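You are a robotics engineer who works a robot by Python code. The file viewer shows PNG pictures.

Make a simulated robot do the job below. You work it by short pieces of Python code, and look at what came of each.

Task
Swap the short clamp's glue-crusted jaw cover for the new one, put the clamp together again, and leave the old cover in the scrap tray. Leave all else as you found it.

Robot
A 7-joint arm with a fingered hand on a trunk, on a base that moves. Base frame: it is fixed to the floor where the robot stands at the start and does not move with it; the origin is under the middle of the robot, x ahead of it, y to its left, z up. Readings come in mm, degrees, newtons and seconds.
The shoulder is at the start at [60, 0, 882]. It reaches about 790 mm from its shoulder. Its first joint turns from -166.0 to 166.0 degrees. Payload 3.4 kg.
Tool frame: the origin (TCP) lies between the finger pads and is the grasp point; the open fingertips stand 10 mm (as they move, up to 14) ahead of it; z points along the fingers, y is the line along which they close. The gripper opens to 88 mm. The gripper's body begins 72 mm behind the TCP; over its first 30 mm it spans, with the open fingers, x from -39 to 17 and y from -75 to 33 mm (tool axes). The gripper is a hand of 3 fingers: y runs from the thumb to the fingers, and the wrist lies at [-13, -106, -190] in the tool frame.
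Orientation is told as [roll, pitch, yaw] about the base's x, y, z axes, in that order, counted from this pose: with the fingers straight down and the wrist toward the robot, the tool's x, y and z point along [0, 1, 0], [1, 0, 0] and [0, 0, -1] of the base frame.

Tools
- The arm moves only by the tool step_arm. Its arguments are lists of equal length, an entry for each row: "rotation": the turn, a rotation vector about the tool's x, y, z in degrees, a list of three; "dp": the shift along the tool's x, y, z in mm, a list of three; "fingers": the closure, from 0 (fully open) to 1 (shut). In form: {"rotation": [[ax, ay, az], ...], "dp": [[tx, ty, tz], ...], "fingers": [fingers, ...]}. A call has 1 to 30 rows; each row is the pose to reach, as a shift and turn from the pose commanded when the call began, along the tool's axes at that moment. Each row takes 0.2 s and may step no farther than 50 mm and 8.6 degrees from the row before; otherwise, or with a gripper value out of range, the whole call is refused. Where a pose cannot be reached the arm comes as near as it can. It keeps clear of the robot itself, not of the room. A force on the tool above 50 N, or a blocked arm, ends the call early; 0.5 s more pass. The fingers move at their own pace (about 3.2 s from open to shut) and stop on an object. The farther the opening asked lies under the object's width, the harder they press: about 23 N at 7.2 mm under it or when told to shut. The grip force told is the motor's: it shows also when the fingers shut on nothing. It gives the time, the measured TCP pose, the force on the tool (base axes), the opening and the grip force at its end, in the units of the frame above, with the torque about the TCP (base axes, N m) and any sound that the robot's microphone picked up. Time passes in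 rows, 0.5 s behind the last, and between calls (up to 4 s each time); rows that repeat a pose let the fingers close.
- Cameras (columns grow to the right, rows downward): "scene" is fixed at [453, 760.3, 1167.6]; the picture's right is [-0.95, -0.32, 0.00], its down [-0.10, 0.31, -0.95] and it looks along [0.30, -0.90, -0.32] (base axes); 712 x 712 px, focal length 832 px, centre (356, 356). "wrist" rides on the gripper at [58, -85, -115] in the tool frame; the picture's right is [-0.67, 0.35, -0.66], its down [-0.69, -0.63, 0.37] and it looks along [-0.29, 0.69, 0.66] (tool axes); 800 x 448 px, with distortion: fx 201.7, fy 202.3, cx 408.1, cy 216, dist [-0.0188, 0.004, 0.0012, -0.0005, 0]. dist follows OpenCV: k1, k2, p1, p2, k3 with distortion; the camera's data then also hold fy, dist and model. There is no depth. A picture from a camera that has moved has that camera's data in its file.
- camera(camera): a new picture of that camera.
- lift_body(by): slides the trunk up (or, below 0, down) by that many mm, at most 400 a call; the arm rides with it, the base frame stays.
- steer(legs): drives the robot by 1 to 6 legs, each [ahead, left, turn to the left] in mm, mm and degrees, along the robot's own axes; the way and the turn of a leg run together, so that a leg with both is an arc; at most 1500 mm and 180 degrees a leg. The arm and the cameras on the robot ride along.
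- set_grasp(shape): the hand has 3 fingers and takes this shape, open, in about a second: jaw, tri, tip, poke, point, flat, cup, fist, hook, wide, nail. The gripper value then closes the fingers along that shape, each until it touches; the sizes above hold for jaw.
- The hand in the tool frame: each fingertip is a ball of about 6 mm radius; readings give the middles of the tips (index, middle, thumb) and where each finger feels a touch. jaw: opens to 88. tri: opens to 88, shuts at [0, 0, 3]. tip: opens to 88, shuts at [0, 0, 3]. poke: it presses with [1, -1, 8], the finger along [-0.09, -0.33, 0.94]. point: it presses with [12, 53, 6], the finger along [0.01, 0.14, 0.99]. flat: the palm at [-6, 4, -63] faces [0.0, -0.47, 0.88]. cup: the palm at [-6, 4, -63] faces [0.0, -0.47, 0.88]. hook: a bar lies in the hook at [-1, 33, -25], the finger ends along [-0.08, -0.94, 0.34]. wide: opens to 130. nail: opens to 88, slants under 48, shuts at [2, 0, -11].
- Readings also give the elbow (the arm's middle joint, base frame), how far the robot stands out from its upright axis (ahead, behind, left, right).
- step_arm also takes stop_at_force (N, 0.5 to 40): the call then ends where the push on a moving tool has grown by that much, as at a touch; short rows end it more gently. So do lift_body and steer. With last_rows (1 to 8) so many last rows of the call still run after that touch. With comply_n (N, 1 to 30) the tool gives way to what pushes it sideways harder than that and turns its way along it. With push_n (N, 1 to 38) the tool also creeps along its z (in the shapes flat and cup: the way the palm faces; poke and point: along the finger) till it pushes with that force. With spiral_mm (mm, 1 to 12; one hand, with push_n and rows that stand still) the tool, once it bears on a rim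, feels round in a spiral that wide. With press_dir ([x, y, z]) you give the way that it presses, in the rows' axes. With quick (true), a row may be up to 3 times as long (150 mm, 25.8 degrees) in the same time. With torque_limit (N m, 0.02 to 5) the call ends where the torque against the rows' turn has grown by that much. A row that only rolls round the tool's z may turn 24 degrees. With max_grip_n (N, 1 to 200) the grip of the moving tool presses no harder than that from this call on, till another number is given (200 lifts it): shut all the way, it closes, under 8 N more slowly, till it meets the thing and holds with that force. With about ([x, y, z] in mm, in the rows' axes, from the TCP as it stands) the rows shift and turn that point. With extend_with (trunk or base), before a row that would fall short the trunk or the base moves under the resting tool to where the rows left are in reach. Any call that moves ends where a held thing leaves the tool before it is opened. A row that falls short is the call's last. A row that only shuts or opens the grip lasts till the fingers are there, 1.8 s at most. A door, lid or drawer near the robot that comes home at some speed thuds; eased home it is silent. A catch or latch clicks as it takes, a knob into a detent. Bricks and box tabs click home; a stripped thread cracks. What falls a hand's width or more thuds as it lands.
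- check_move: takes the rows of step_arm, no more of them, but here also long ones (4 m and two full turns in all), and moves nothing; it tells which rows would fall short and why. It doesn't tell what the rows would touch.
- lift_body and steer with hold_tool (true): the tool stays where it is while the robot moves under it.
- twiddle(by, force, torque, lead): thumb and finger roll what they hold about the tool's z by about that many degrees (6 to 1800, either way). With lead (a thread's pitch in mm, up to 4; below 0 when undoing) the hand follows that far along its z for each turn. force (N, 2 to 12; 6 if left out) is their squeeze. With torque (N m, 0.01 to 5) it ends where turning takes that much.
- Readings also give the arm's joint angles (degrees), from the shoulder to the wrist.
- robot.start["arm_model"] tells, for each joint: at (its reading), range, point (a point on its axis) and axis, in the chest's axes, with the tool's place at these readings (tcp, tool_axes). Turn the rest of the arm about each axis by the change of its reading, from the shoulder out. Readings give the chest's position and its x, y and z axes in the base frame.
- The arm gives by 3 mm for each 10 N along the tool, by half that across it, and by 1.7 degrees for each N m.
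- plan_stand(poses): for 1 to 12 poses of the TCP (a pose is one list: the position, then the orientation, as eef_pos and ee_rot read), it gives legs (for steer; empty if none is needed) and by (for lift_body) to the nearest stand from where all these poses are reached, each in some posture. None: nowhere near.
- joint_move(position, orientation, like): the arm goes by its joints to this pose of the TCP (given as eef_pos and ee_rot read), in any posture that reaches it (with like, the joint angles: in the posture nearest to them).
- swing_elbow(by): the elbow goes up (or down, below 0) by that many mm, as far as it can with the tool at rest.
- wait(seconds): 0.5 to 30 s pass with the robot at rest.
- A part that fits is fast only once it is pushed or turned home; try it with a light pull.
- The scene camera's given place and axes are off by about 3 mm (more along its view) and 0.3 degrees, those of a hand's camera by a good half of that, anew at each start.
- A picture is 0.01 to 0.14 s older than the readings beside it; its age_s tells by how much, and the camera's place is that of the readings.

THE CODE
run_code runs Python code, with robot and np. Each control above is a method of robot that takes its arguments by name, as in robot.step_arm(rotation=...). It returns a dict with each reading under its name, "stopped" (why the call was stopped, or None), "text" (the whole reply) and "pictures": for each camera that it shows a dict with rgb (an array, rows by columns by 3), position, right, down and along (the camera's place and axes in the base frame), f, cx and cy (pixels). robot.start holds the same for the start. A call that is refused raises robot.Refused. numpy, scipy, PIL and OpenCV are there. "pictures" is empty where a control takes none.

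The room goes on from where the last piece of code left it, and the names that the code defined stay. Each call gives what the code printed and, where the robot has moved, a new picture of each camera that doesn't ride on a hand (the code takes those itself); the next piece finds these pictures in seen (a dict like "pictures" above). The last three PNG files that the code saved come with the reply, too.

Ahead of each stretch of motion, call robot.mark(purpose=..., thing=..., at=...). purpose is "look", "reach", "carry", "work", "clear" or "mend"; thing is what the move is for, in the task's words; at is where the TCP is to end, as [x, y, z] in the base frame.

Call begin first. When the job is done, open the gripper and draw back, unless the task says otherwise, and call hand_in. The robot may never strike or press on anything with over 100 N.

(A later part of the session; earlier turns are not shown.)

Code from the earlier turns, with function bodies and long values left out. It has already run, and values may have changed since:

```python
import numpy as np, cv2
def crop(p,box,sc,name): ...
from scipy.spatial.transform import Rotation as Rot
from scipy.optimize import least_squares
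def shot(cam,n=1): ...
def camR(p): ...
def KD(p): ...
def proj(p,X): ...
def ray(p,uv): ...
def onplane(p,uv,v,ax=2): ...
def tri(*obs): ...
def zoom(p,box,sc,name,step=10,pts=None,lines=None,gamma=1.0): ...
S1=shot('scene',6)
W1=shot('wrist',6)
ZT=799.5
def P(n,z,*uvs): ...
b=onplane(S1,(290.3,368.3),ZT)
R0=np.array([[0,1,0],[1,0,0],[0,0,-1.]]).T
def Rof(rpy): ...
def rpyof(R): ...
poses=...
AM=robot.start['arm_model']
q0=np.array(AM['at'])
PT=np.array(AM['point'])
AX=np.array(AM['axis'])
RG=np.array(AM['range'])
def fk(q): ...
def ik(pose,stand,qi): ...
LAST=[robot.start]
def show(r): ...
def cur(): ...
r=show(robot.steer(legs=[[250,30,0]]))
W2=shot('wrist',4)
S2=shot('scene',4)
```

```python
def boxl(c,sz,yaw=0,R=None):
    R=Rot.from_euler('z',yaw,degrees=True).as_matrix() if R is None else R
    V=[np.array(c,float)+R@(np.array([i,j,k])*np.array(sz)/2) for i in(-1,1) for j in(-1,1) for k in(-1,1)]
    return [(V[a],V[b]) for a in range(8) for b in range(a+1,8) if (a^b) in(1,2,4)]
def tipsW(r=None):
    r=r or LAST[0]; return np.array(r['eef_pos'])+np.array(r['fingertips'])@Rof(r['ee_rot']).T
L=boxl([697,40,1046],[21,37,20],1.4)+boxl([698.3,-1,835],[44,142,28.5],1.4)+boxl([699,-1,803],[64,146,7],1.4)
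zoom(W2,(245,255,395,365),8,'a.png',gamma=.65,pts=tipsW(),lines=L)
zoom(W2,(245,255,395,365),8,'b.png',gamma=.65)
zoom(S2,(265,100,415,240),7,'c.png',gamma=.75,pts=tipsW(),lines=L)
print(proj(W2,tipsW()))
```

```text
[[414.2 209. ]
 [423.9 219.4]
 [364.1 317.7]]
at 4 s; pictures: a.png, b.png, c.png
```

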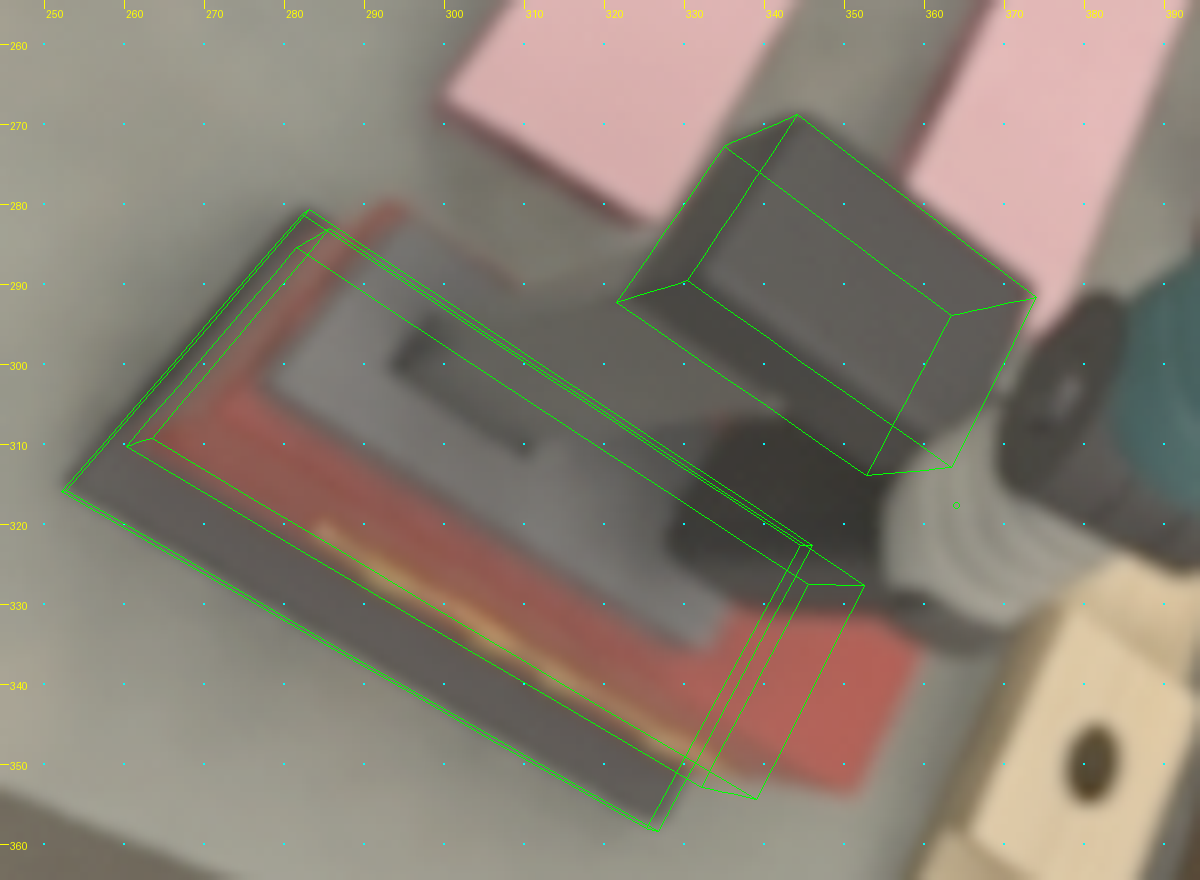

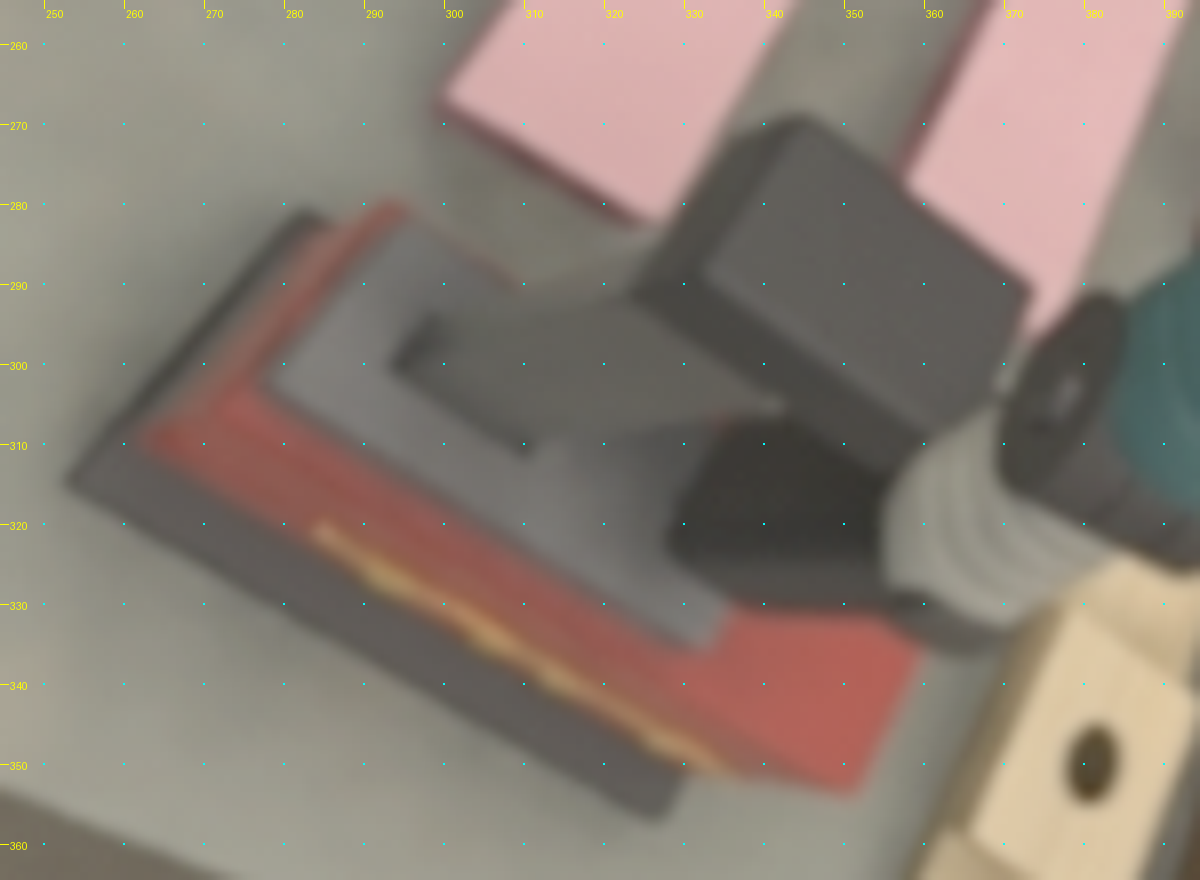

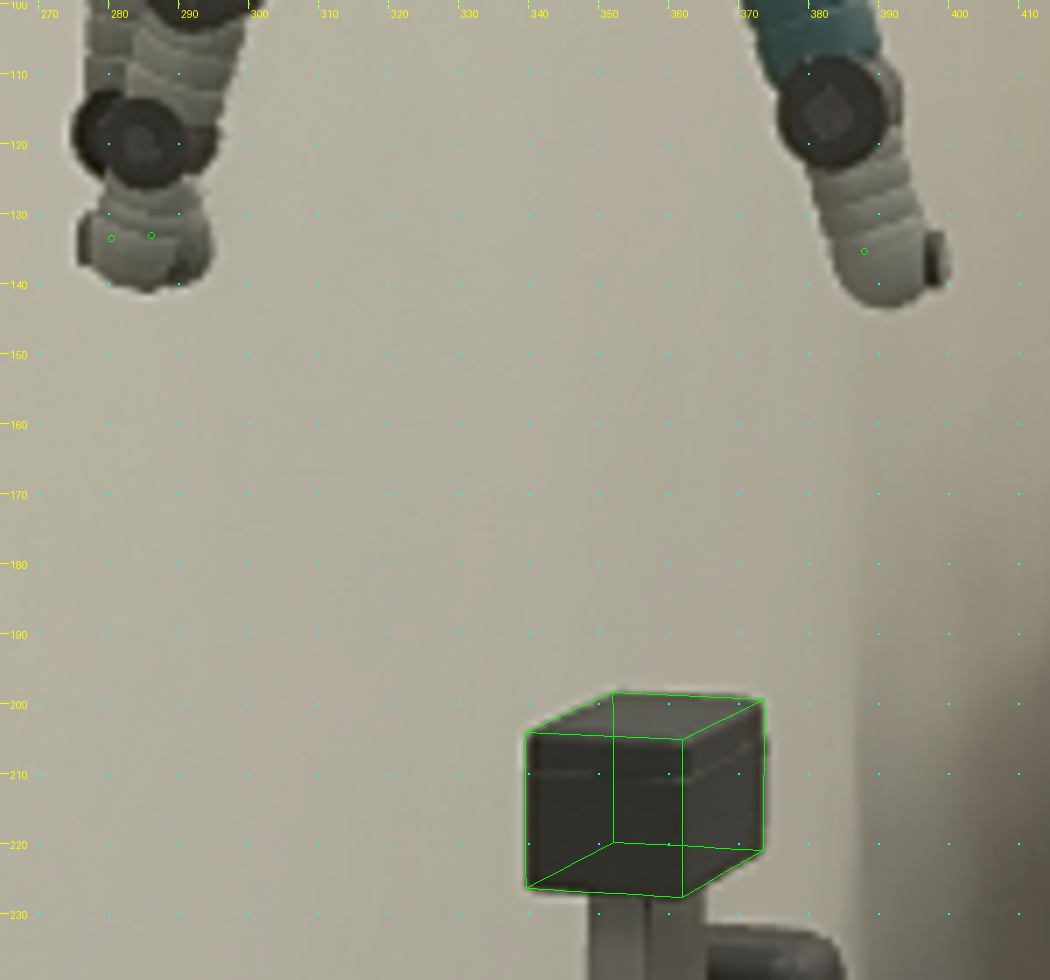

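```python
from scipy.spatial.transform import Slerp
FING=[0.0]
def rows_abs(Ps,Rs,base=None):
    p,R=base or cur()
    return [Rot.from_matrix(R.T@B).as_rotvec(degrees=True).round(3).tolist() for B in Rs],[(R.T@(np.array(a)-p)).round(2).tolist() for a in Ps]
def path(wps,rpy=None,n=None,step=30,rad=25,rs=(0,1),base=None):
    # smooth path through waypoints with rounded corners; the turn runs over the share rs of the way
    p,R=base or cur(); W=[p]+[np.array(w,float) for w in wps]; D=[W[0]]
    for i in range(1,len(W)-1):
        a,b,c=W[i-1],W[i],W[i+1]; la,lc=np.linalg.norm(a-b),np.linalg.norm(c-b)
        A=b+(a-b)/la*min(rad,la/2); C=b+(c-b)/lc*min(rad,lc/2)
        D+=[(1-t)**2*A+2*t*(1-t)*b+t*t*C for t in np.linspace(0,1,12)]
    D=np.array(D+[W[-1]]); s=np.r_[0,np.cumsum(np.linalg.norm(np.diff(D,axis=0),axis=1))]
    R1=R if rpy is None else (Rof(rpy) if len(np.shape(rpy))==1 else rpy)
    rv=Rot.from_matrix(R.T@R1).as_rotvec(degrees=True)
    n=n or int(max(2,np.ceil(1.3*s[-1]/step),np.ceil(1.3*np.linalg.norm(rv)/(rs[1]-rs[0])/8)))
    t=np.arange(1,n+1)/n; u=0.5*t+0.5*(3*t*t-2*t**3)
    Ps=np.array([np.interp(u*s[-1],s,D[:,k]) for k in range(3)]).T
    Rs=[R@Rot.from_rotvec(rv*np.clip((k-rs[0])/(rs[1]-rs[0]),0,1),degrees=True).as_matrix() for k in u]
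    return Ps,Rs
def run(Ps,Rs,f=None,check=False,base=None,**kw):
    ro,dp=rows_abs(Ps,Rs,base)
    f=FING[0] if f is None else f
    fs=list(f) if np.ndim(f) else [f]*len(dp)
    if check: print(robot.check_move(rotation=ro,dp=dp,fingers=fs)['text']); return
    r=robot.step_arm(rotation=ro,dp=dp,fingers=fs,**kw); FING[0]=fs[-1]; return show(r)
def go(wps,rpy=None,f=None,n=None,step=30,rad=25,rs=(0,1),check=False,**kw):
    Ps,Rs=path(wps,rpy,n,step,rad,rs); return run(Ps,Rs,f,check,**kw)
def rel(ds,f=None,**kw):
    p,R=cur(); return run([p+np.array(d,float) for d in ds],[R]*len(ds),f,**kw)
def grip(f,n=1,**kw): return rel([[0,0,0]]*n,f,**kw)
r=go([[700,42,1080],[699,41.5,1050]],[0,0,1.4],f=0.5,n=7)
W3=shot('wrist',4); S3=shot('scene',4); R3=r
zoom(W3,(330,190,470,300),8,'a.png',gamma=.65,pts=tipsW(),lines=boxl([699,40.5,1046],[21,37,20],1.4))
zoom(S3,(295,150,425,260),8,'c.png',gamma=.75,pts=tipsW())
```

```text
{'stopped': None, 'clock': 6.2, 'eef_pos': [698.5, 41.2, 1048.8], 'ee_rot': [-0.1, -0.3, 1.0], 'force': [0.4, -0.1, -0.5], 'ft_torque': [-0.04, 0.01, 0.0], 'grip_width': 44.2, 'gripper_force': 0.0, 'fingertips': [[5.4, 28.4, 2.8], [-9.3, 27.7, 3.3], [-0.5, -29.4, 2.2]], 'joint angles': [0.2, -14.0, -0.8, 109.1, 1.4, 47.8, -2.7]}
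   > joints allow a turn about the tool's z of: [110.0, -110.0]
at 6 s; pictures: scene, a.png, c.png
```

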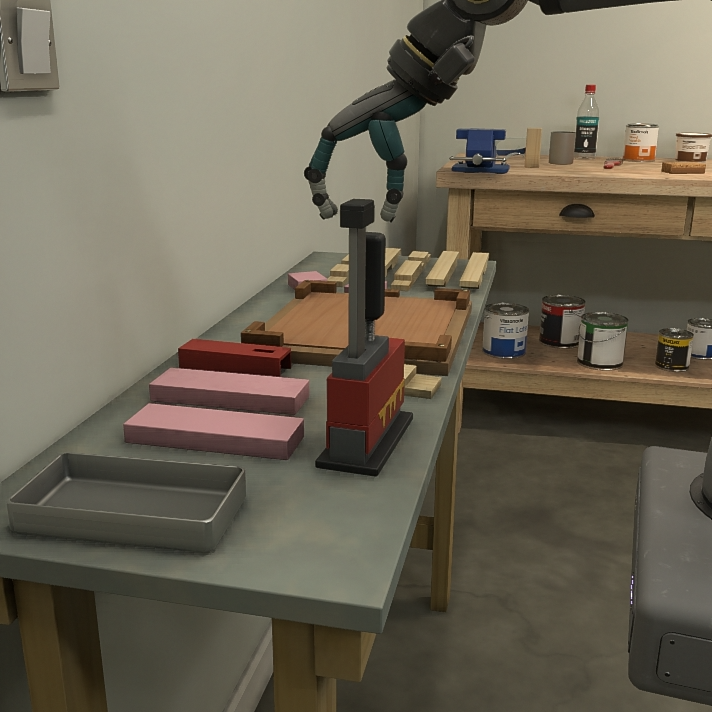

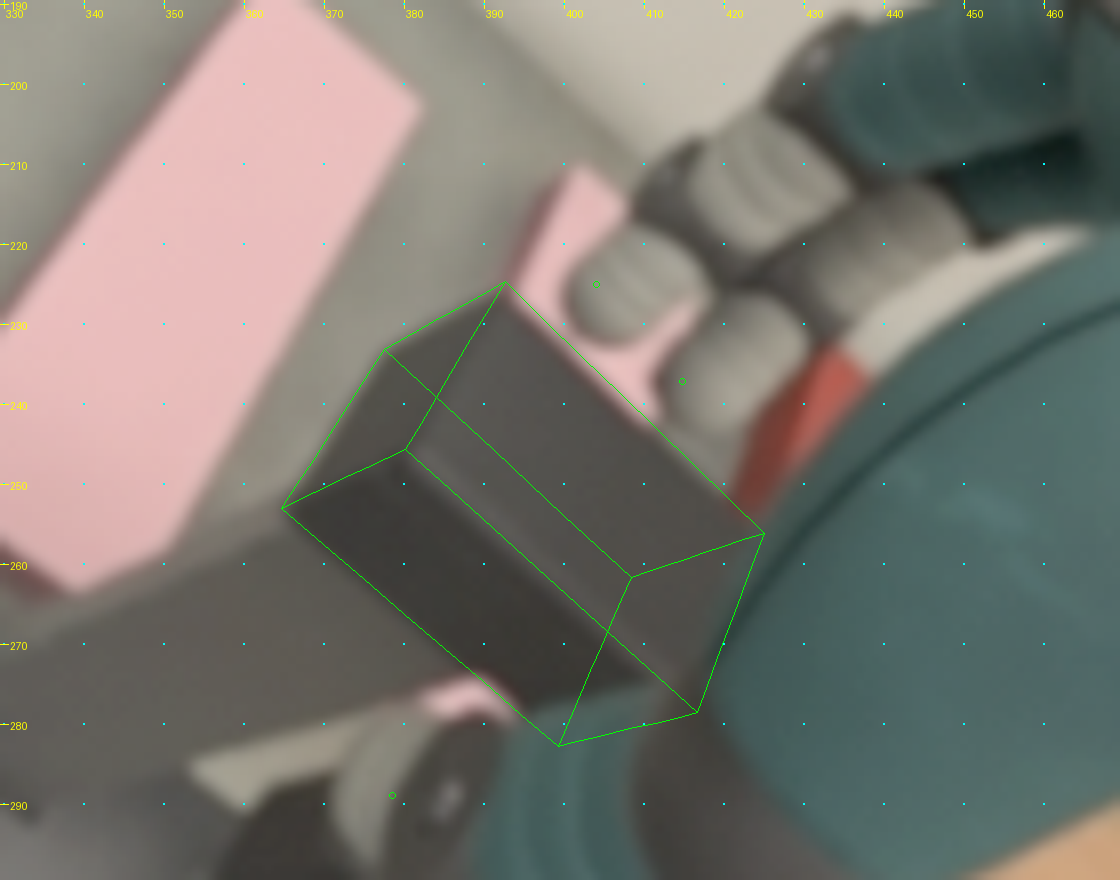

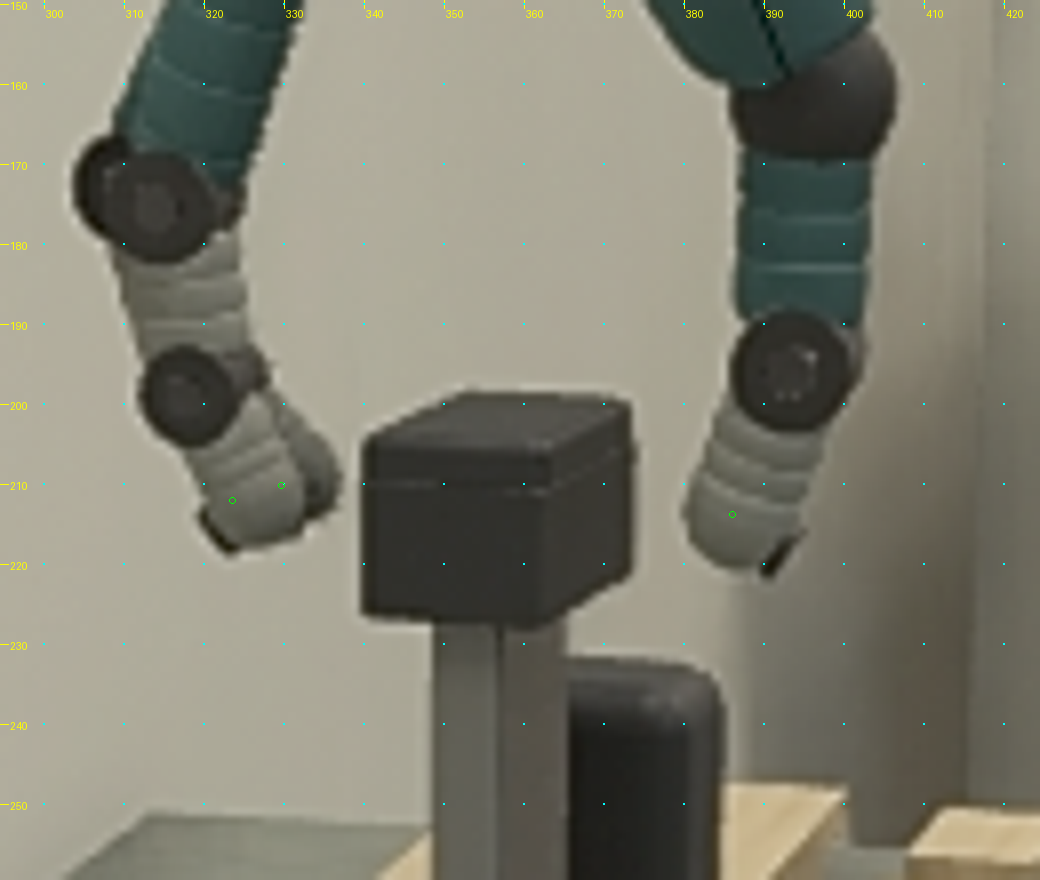

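```python
r=grip(1.0,1)
print(r['text'])
W4=shot('wrist',4); S4=shot('scene',4); RCAP=r
zoom(W4,(330,190,470,300),8,'a.png',gamma=.65,pts=tipsW())
zoom(S4,(295,150,425,260),8,'c.png',gamma=.75,pts=tipsW())
```

```text
{'stopped': None, 'clock': 8.5, 'eef_pos': [700.8, 38.9, 1049.6], 'ee_rot': [0.3, -0.1, 1.1], 'force': [2.6, -1.7, -0.3], 'ft_torque': [-0.06, 0.03, -0.21], 'grip_width': 15.3, 'gripper_force': 22.9, 'fingertips': [[11.8, 11.9, 2.9], [-7.7, 13.8, 2.8], [1.2, -16.1, 1.8]], 'joint angles': [0.2, -13.8, -1.1, 108.9, 1.8, 47.9, -3.1]}
   > mean force: [0.77, -0.57, -0.03]
   > touch: [[12.6, 8.6, 3.2], [-8.3, 9.6, 3.1], [1.5, -12.1, 2.4]]
   > joints allow a turn about the tool's z of: [110.0, -110.0]
clock: 8.5
eef_pos: [700.8, 38.9, 1049.6]
ee_rot: [0.3, -0.1, 1.1]
force: [2.6, -1.7, -0.3]
mean force: [0.77, -0.57, -0.03]
ft_torque: [-0.06, 0.03, -0.21]
grip_width: 15.3
gripper_force: 22.9
shape: jaw
fingertips: [[11.8, 11.9, 2.9], [-7.7, 13.8, 2.8], [1.2, -16.1, 1.8]]
touch: [[12.6, 8.6, 3.2], [-8.3, 9.6, 3.1], [1.5, -12.1, 2.4]]
joint angles: [0.2, -13.8, -1.1, 108.9, 1.8, 47.9, -3.1]
elbow: [281.8, 29.3, 1232.6]
joints allow a turn about the tool's z of: [110.0, -110.0]
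trunk travel left (down, up): [-445.0, 145.0]
robot x, y, heading: [253.1, 32.4, 0.2]
stands out: [496.0, 269.0, 253.0, 254.0]
chest position: [251.2, 29.8, 971.1]
chest axes: [[1.0, 0.0013, 0.0002], [-0.0013, 1.0, -0.0001], [-0.0002, 0.0001, 1.0]]
at 9 s; pictures: scene, a.png, c.png
```

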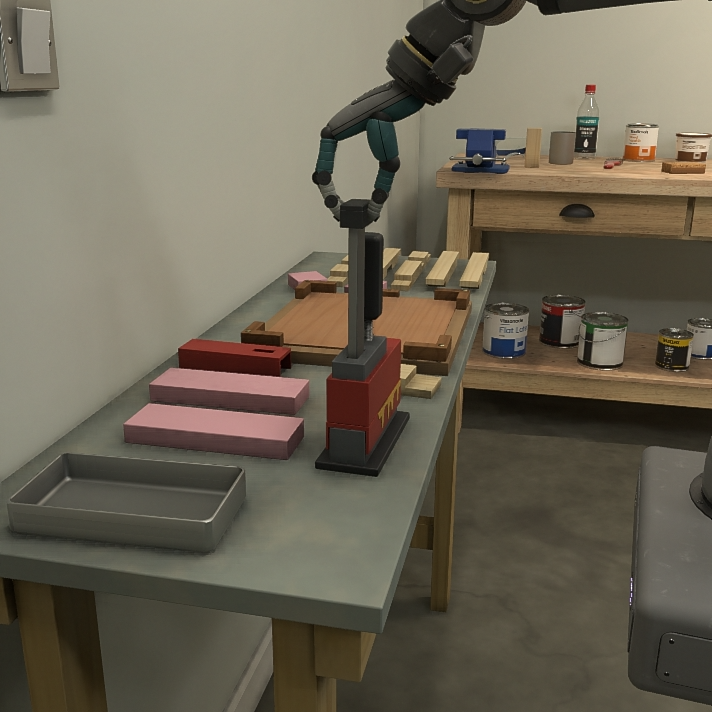

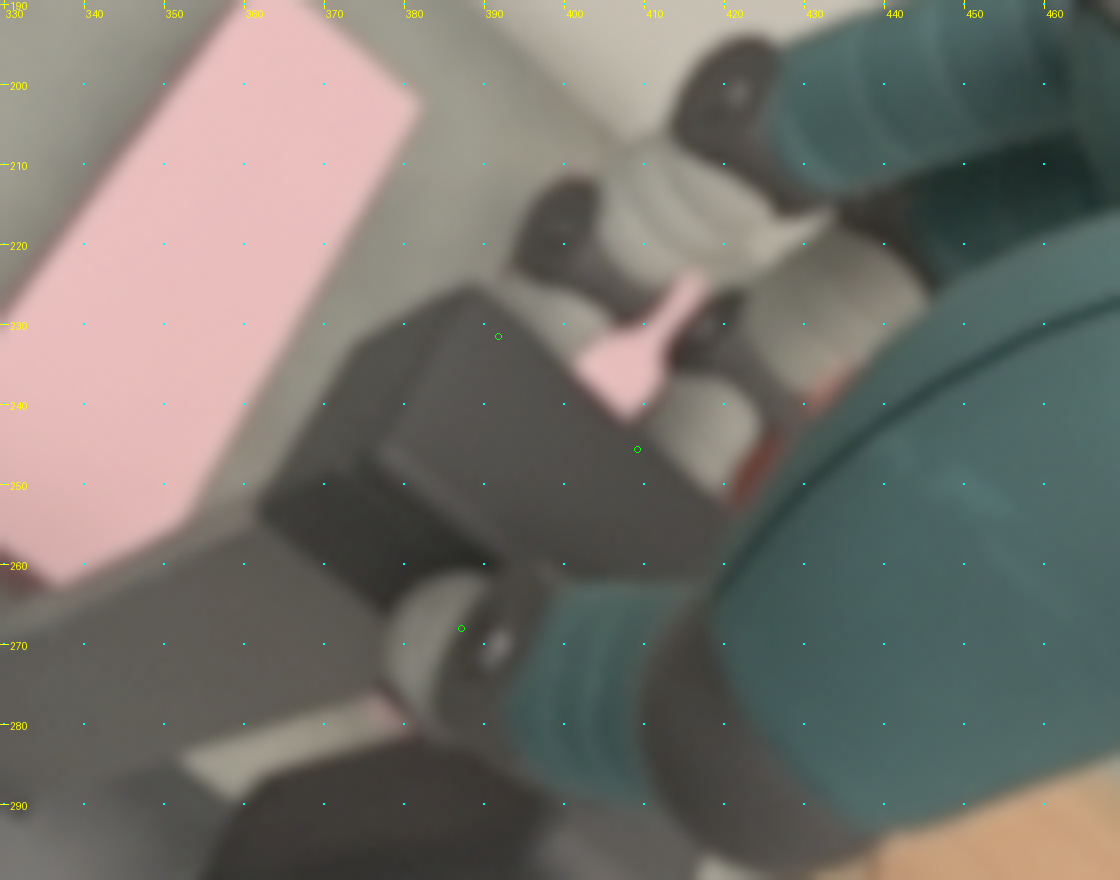

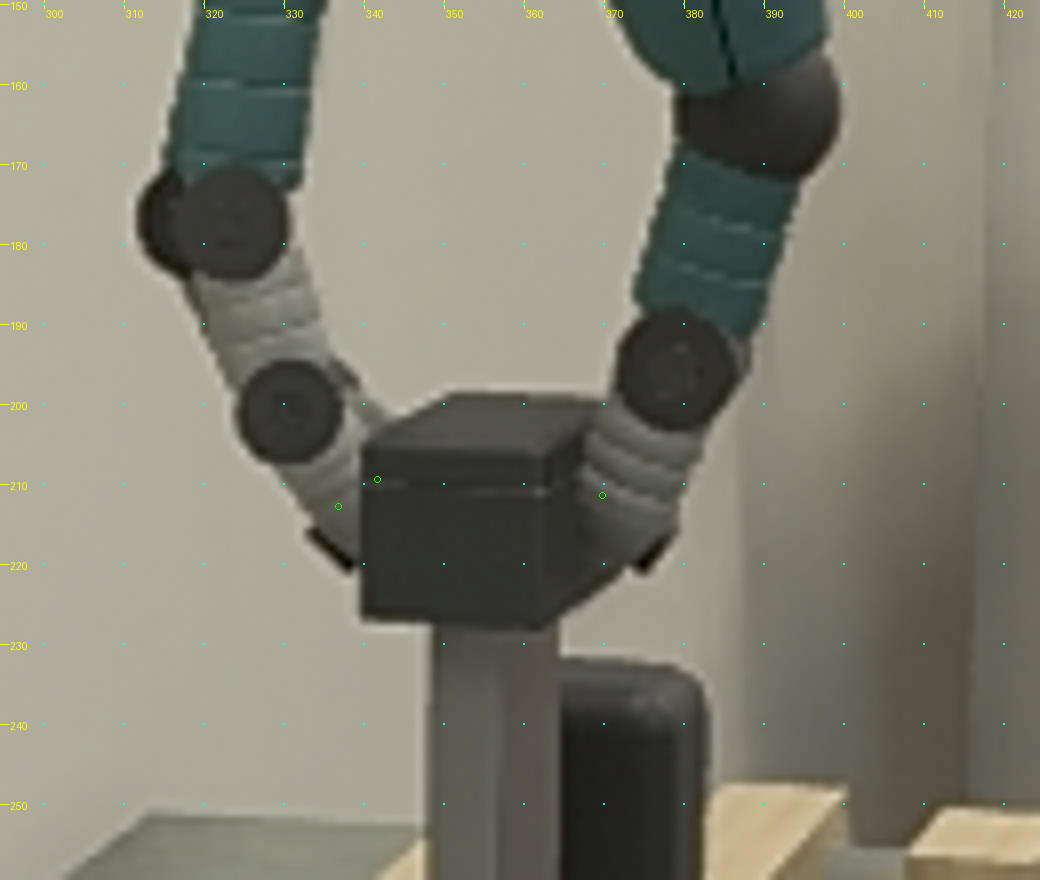

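```python
robot.mark(purpose='work',thing="short clamp's end cap",at=[699,41,1080])
r=rel([[0,0,z] for z in (2,4,6,8,10)],stop_at_force=25)
S5=shot('scene',4)
zoom(S5,(290,150,440,490),3.5,'c.png',gamma=.75,step=20)
```

```text
{'stopped': None, 'clock': 9.9, 'eef_pos': [699.7, 41.3, 1060.5], 'ee_rot': [0.3, -0.2, 1.6], 'force': [1.7, -0.7, -1.1], 'ft_torque': [-0.04, -0.01, 0.02], 'grip_width': 15.4, 'gripper_force': 23.1, 'fingertips': [[6.2, 14.0, 2.7], [-7.7, 13.8, 2.8], [0.9, -15.5, 1.7]], 'joint angles': [0.0, -13.7, -1.2, 106.9, 2.2, 49.7, -3.5]}
   > touch: [[5.9, 11.3, 3.2], [-7.6, 10.8, 2.9], [1.3, -9.8, 2.0]]
   > joints allow a turn about the tool's z of: [110.0, -110.0]
   > heard: pop
at 10 s; pictures: scene, c.png
```

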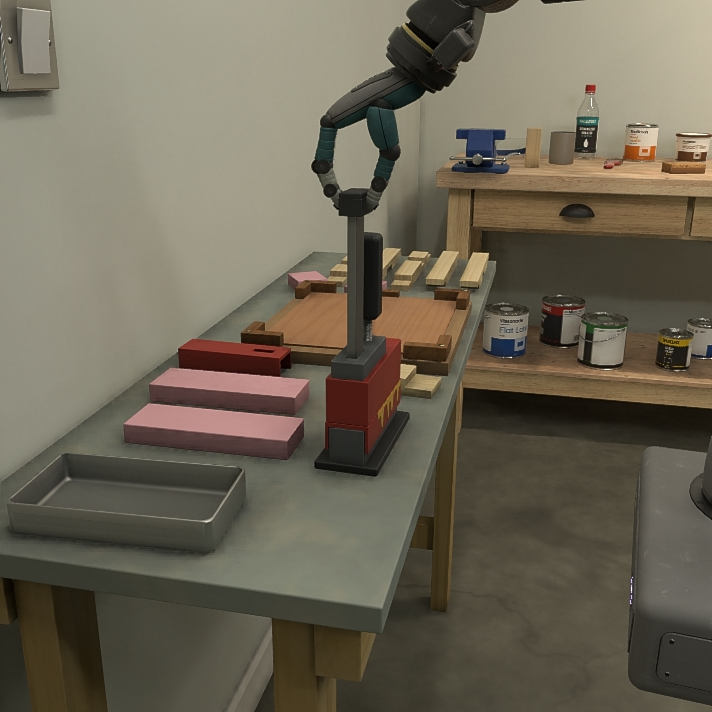

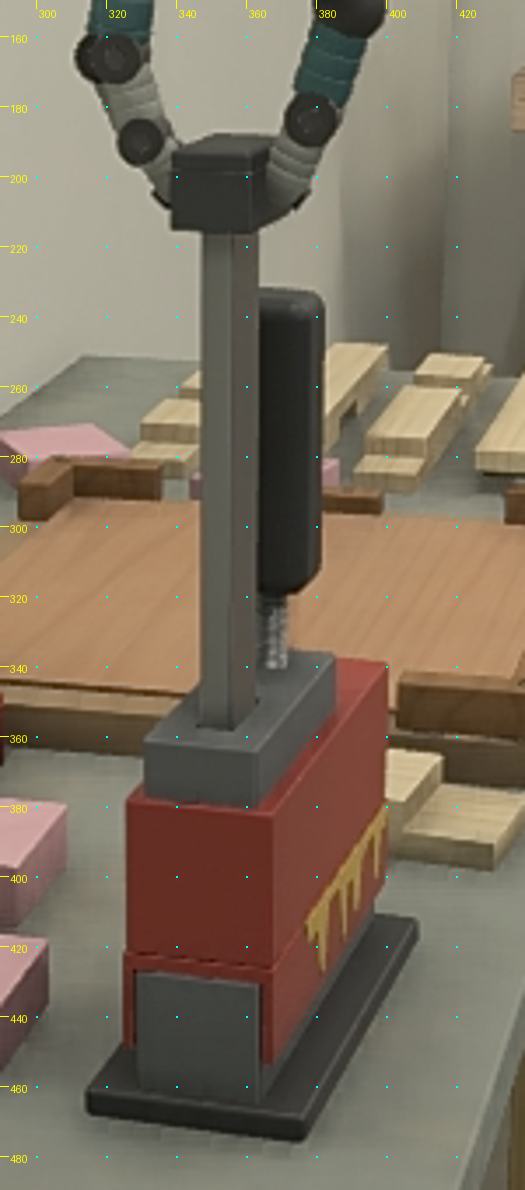

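```python
W5=shot('wrist',4); R5=LAST[0]
robot.mark(purpose='carry',thing="short clamp's end cap",at=[655,165,813])
Ps,Rs=path([[699.5,41.3,1092],[662,150,1070],[655,165,823]],[0,0,3],step=35,rad=20)
run(Ps,Rs,check=True)
r=run(Ps,Rs)
S6=shot('scene',4);W6=shot('wrist',4); R6=r
zoom(S6,(290,420,450,560),6,'c.png',gamma=.75,step=20,pts=tipsW())
zoom(S6,(325,190,405,260),12,'b.png',gamma=.75)
```

```text
every row is in reach
fingertips at the last pose, as now bent (base frame): [[668.0, 171.0, 819.0], [668.0, 157.0, 820.0], [639.0, 165.0, 821.0]]
{'stopped': None, 'clock': 13.5, 'eef_pos': [653.5, 164.9, 823.7], 'ee_rot': [-0.1, 0.5, 2.5], 'force': [-0.1, 0.5, 0.0], 'ft_torque': [-0.04, -0.01, 0.04], 'grip_width': 15.2, 'gripper_force': 22.5, 'fingertips': [[7.3, 13.9, 3.1], [-7.7, 13.8, 2.8], [0.9, -15.5, 1.7]], 'joint angles': [13.1, 2.0, 39.2, 138.6, -70.5, 15.9, 88.4]}
   > touch: [[6.5, 10.5, 3.0], [-7.9, 11.1, 2.5], [0.6, -10.5, 1.9]]
   > joints allow a turn about the tool's z of: [190.0, -10.0]
at 13 s; pictures: scene, c.png, b.png
```

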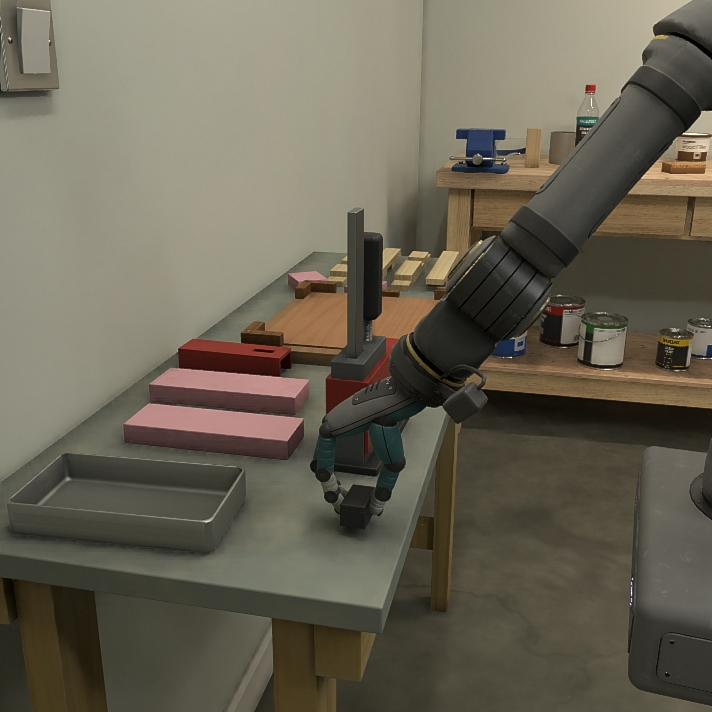

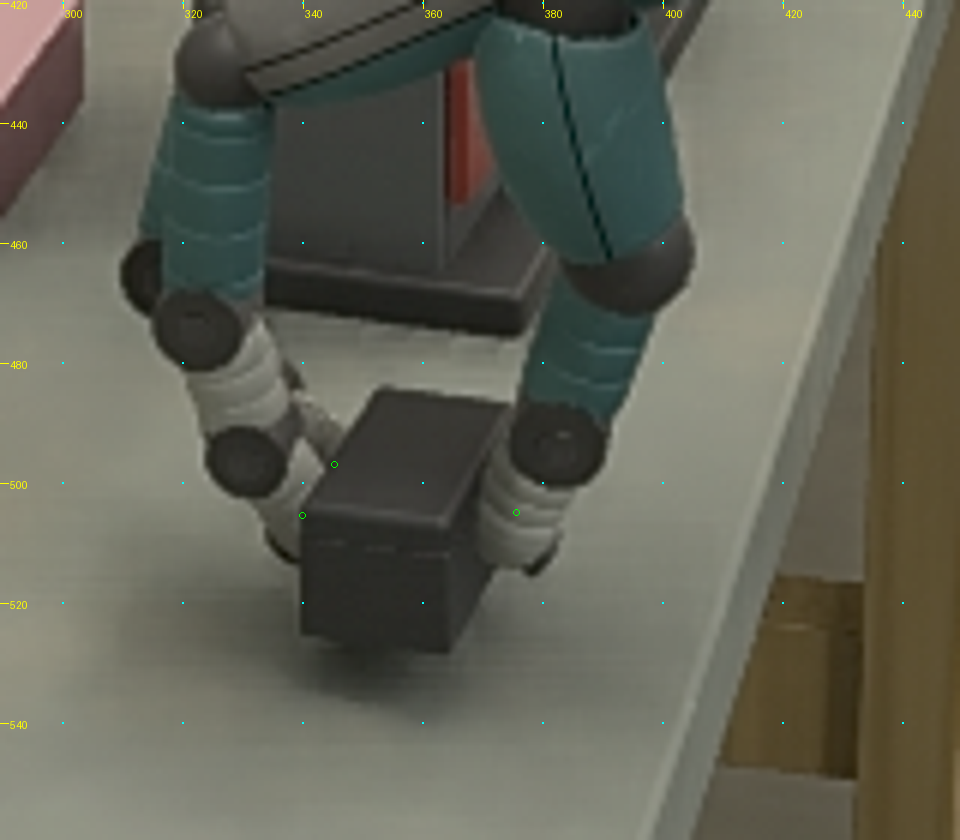

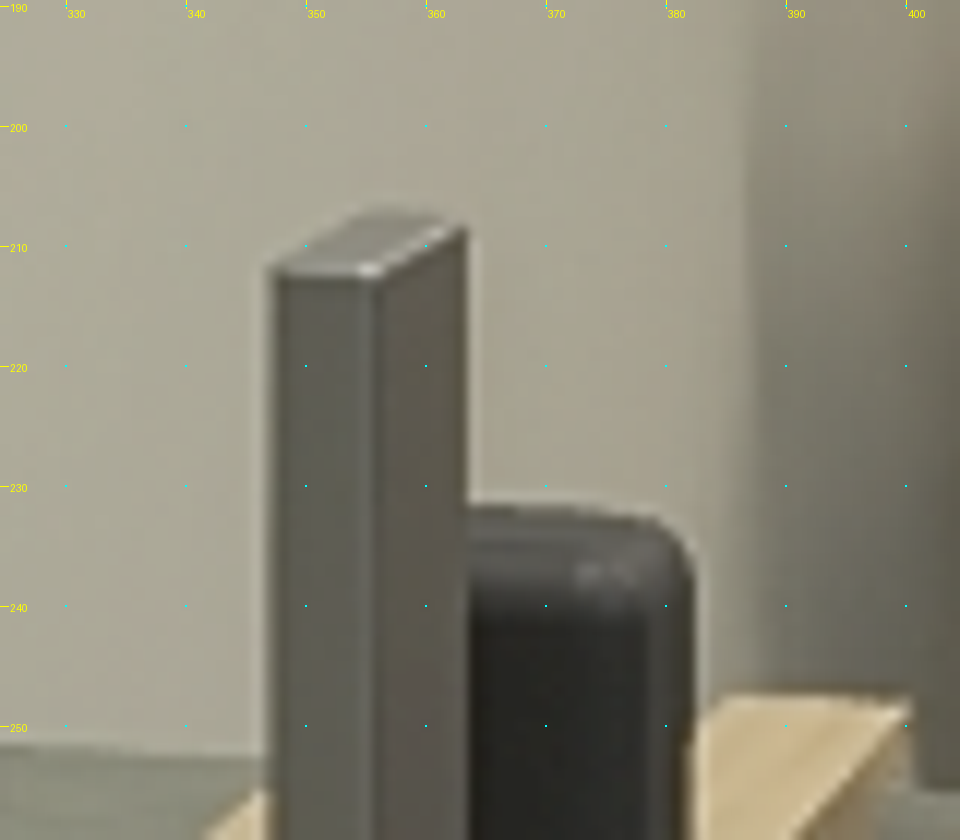

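```python
r=rel([[0,0,-z] for z in (4,7,9,11,13,15)],stop_at_force=3)
RCAPDOWN=r
if r['stopped']:
    robot.mark(purpose='clear',thing="short clamp's end cap",at=list(r['eef_pos']))
    r=grip(0.58,1)
S7=shot('scene',4);W7=shot('wrist',4); R7=r
zoom(S7,(290,420,450,560),6,'c.png',gamma=.75,step=20,pts=tipsW())
crop(W7,(0,0,800,448),2,'a.png')
zoom(W5,(260,230,420,370),7,'b.png',gamma=.5)
```

```text
{'stopped': "stopped in row 6: the force on the tool changed by as much as was asked; the commanded pose now lies on the row's line, as far along as the tool got", 'clock': 15.1, 'eef_pos': [654.2, 163.3, 813.1], 'ee_rot': [0.0, 0.3, 3.1], 'force': [1.1, 0.2, 2.2], 'ft_torque': [0.02, 0.0, 0.02], 'grip_width': 15.2, 'gripper_force': 22.8, 'fingertips': [[7.3, 13.9, 3.1], [-7.7, 13.8, 2.8], [0.9, -15.5, 1.7]], 'joint angles': [12.2, 4.4, 38.3, 139.0, -80.5, 16.1, 97.5]}
   > touch: [[6.3, 10.3, 2.9], [-8.9, 10.3, 2.4], [0.8, -12.0, 2.4]]
   > joints allow a turn about the tool's z of: [190.0, -10.0]
   > stopped in row 6: the force on the tool changed by as much as was asked; the commanded pose now lies on the row's line, as far along as the tool got
{'stopped': None, 'clock': 16.5, 'eef_pos': [654.1, 163.2, 812.6], 'ee_rot': [0.0, 0.4, 3.1], 'force': [0.1, 1.0, -0.6], 'ft_torque': [-0.01, 0.05, -0.01], 'grip_width': 36.2, 'gripper_force': 0.1, 'fingertips': [[4.7, 24.0, 4.0], [-9.1, 23.4, 2.4], [0.7, -25.4, 2.3]], 'joint angles': [12.2, 4.5, 38.3, 139.0, -80.6, 16.2, 97.5]}
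   > mean force: [0.24, 0.04, 0.76]
   > joints allow a turn about the tool's z of: [190.0, -10.0]
at 17 s; pictures: scene, c.png, a.png, b.png
```

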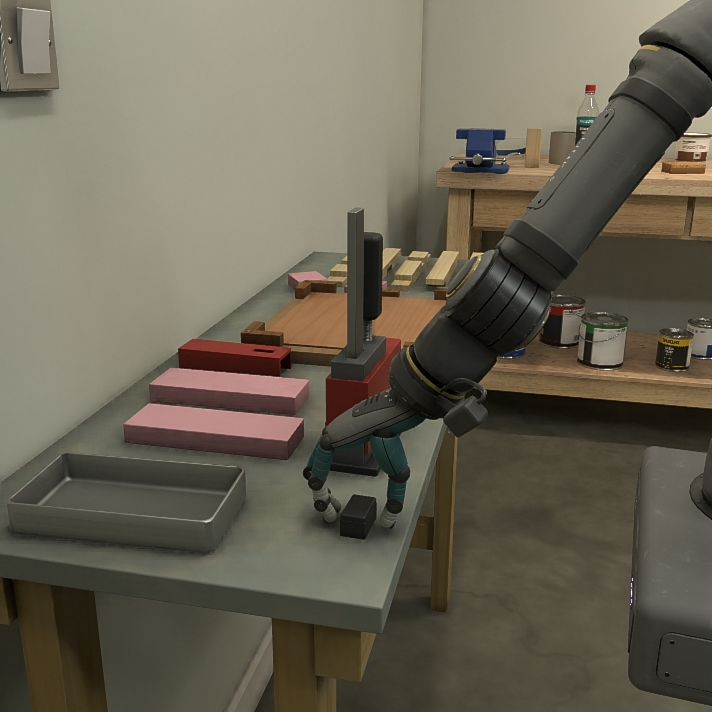

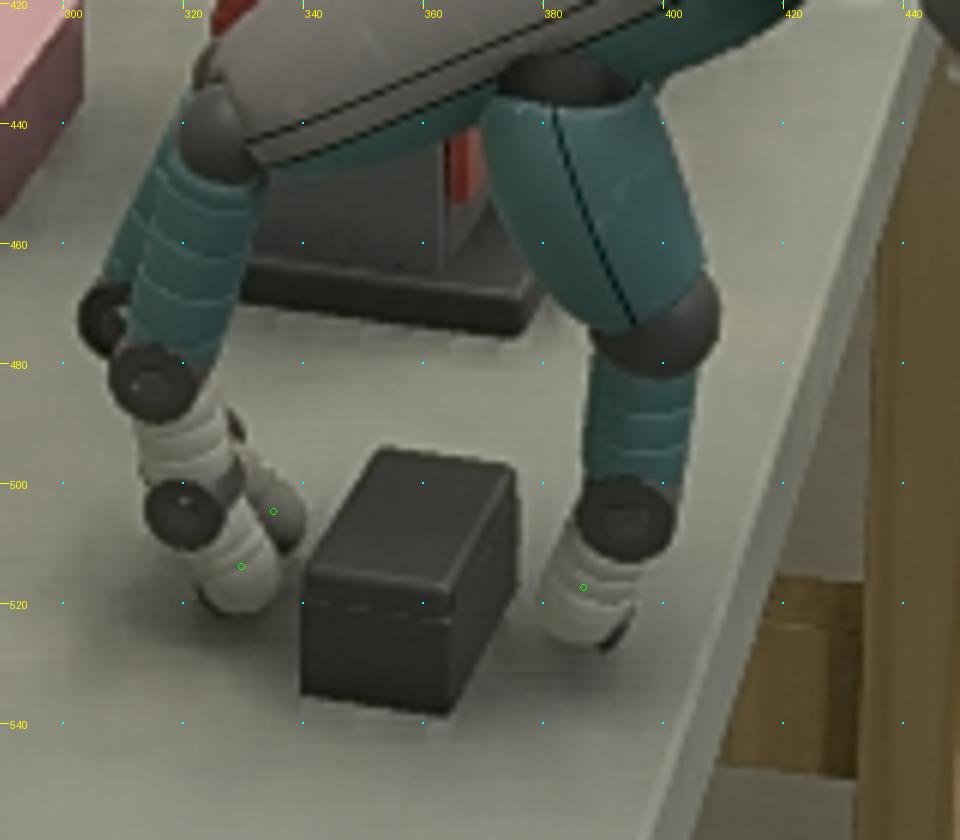

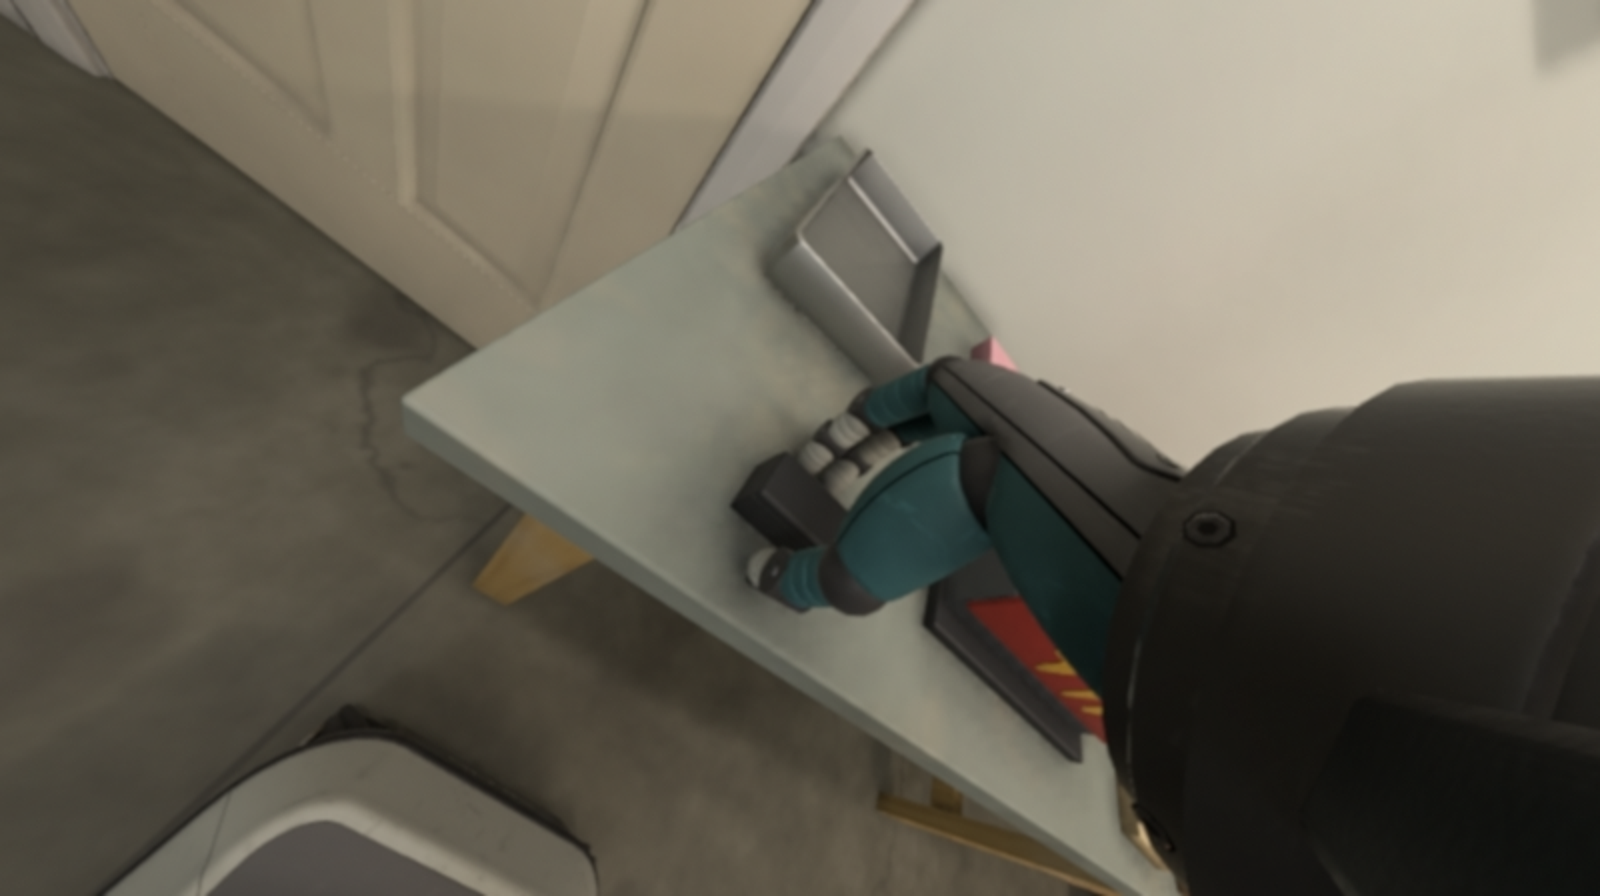

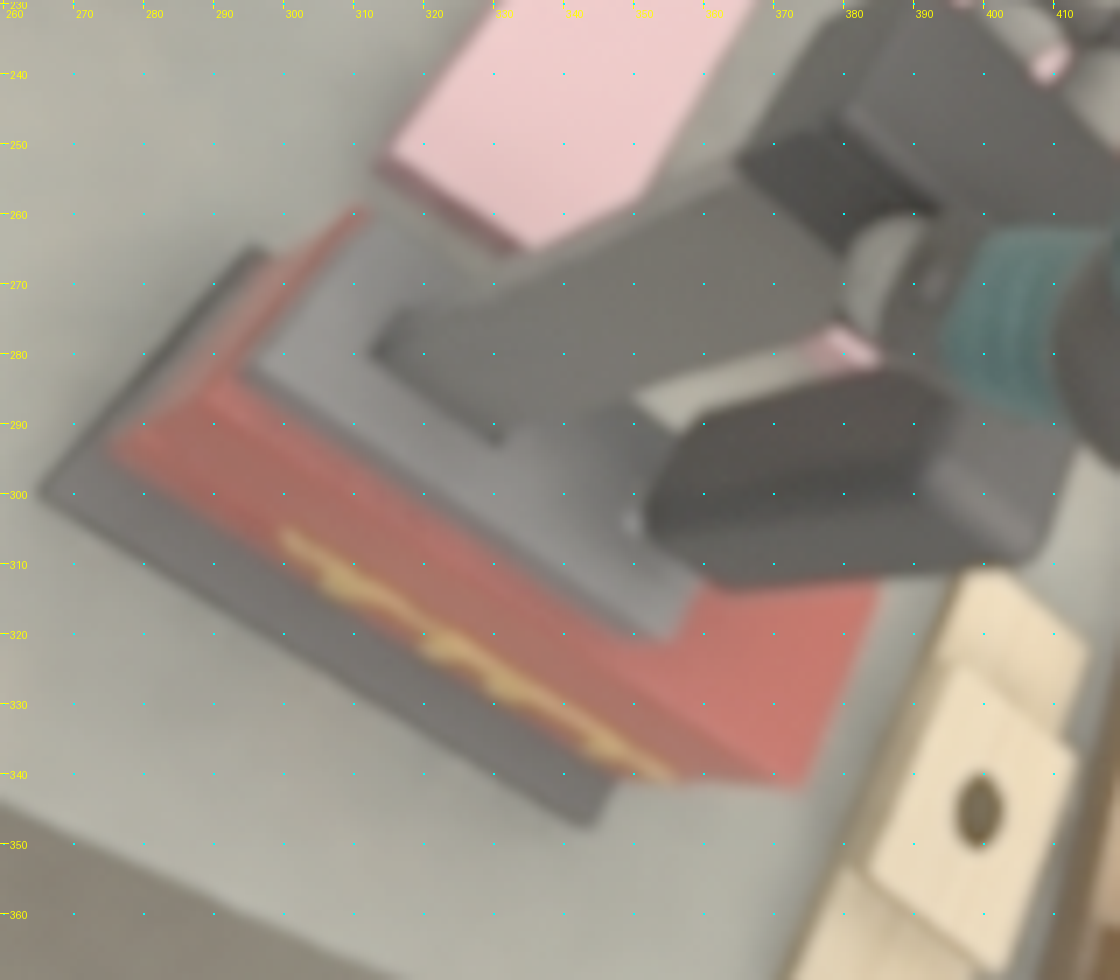

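```python
def Rz(a): return Rot.from_euler('z',a,degrees=True).as_matrix()
def shifted(p,d): q=dict(p); q['position']=p['position']+np.array(d,float); return q
PARTS=dict(plate=([0,-41,803],[64,146,7]),cover=([0,-41,835],[44,141,28.5]),red=([0,-41,872.5],[43,140,46]),grey=([0,-16,903.5],[32,86,16]),bar=([0,0,981],[8.5,26,139]),handle=([0,-44,973],[22,26,88]))
def clampL(x,y,yaw,names=None,dz=0):
    return sum([boxl(np.array([x,y,dz])+Rz(yaw)@np.array(c,float),s,yaw) for n,(c,s) in PARTS.items() if names is None or n in names],[])
L=clampL(700.3,41,3.0)
zoom(W5,(260,230,420,370),7,'b.png',gamma=.5,lines=L)
zoom(shifted(S5,[1.7,0.6,0]),(305,195,425,485),5,'a.png',gamma=.6,lines=L)
zoom(W1,(340,90,480,240),7,'c.png',gamma=.75,lines=clampL(697,40,1.4))
```

```text
at 17 s; pictures: b.png, a.png, c.png
```

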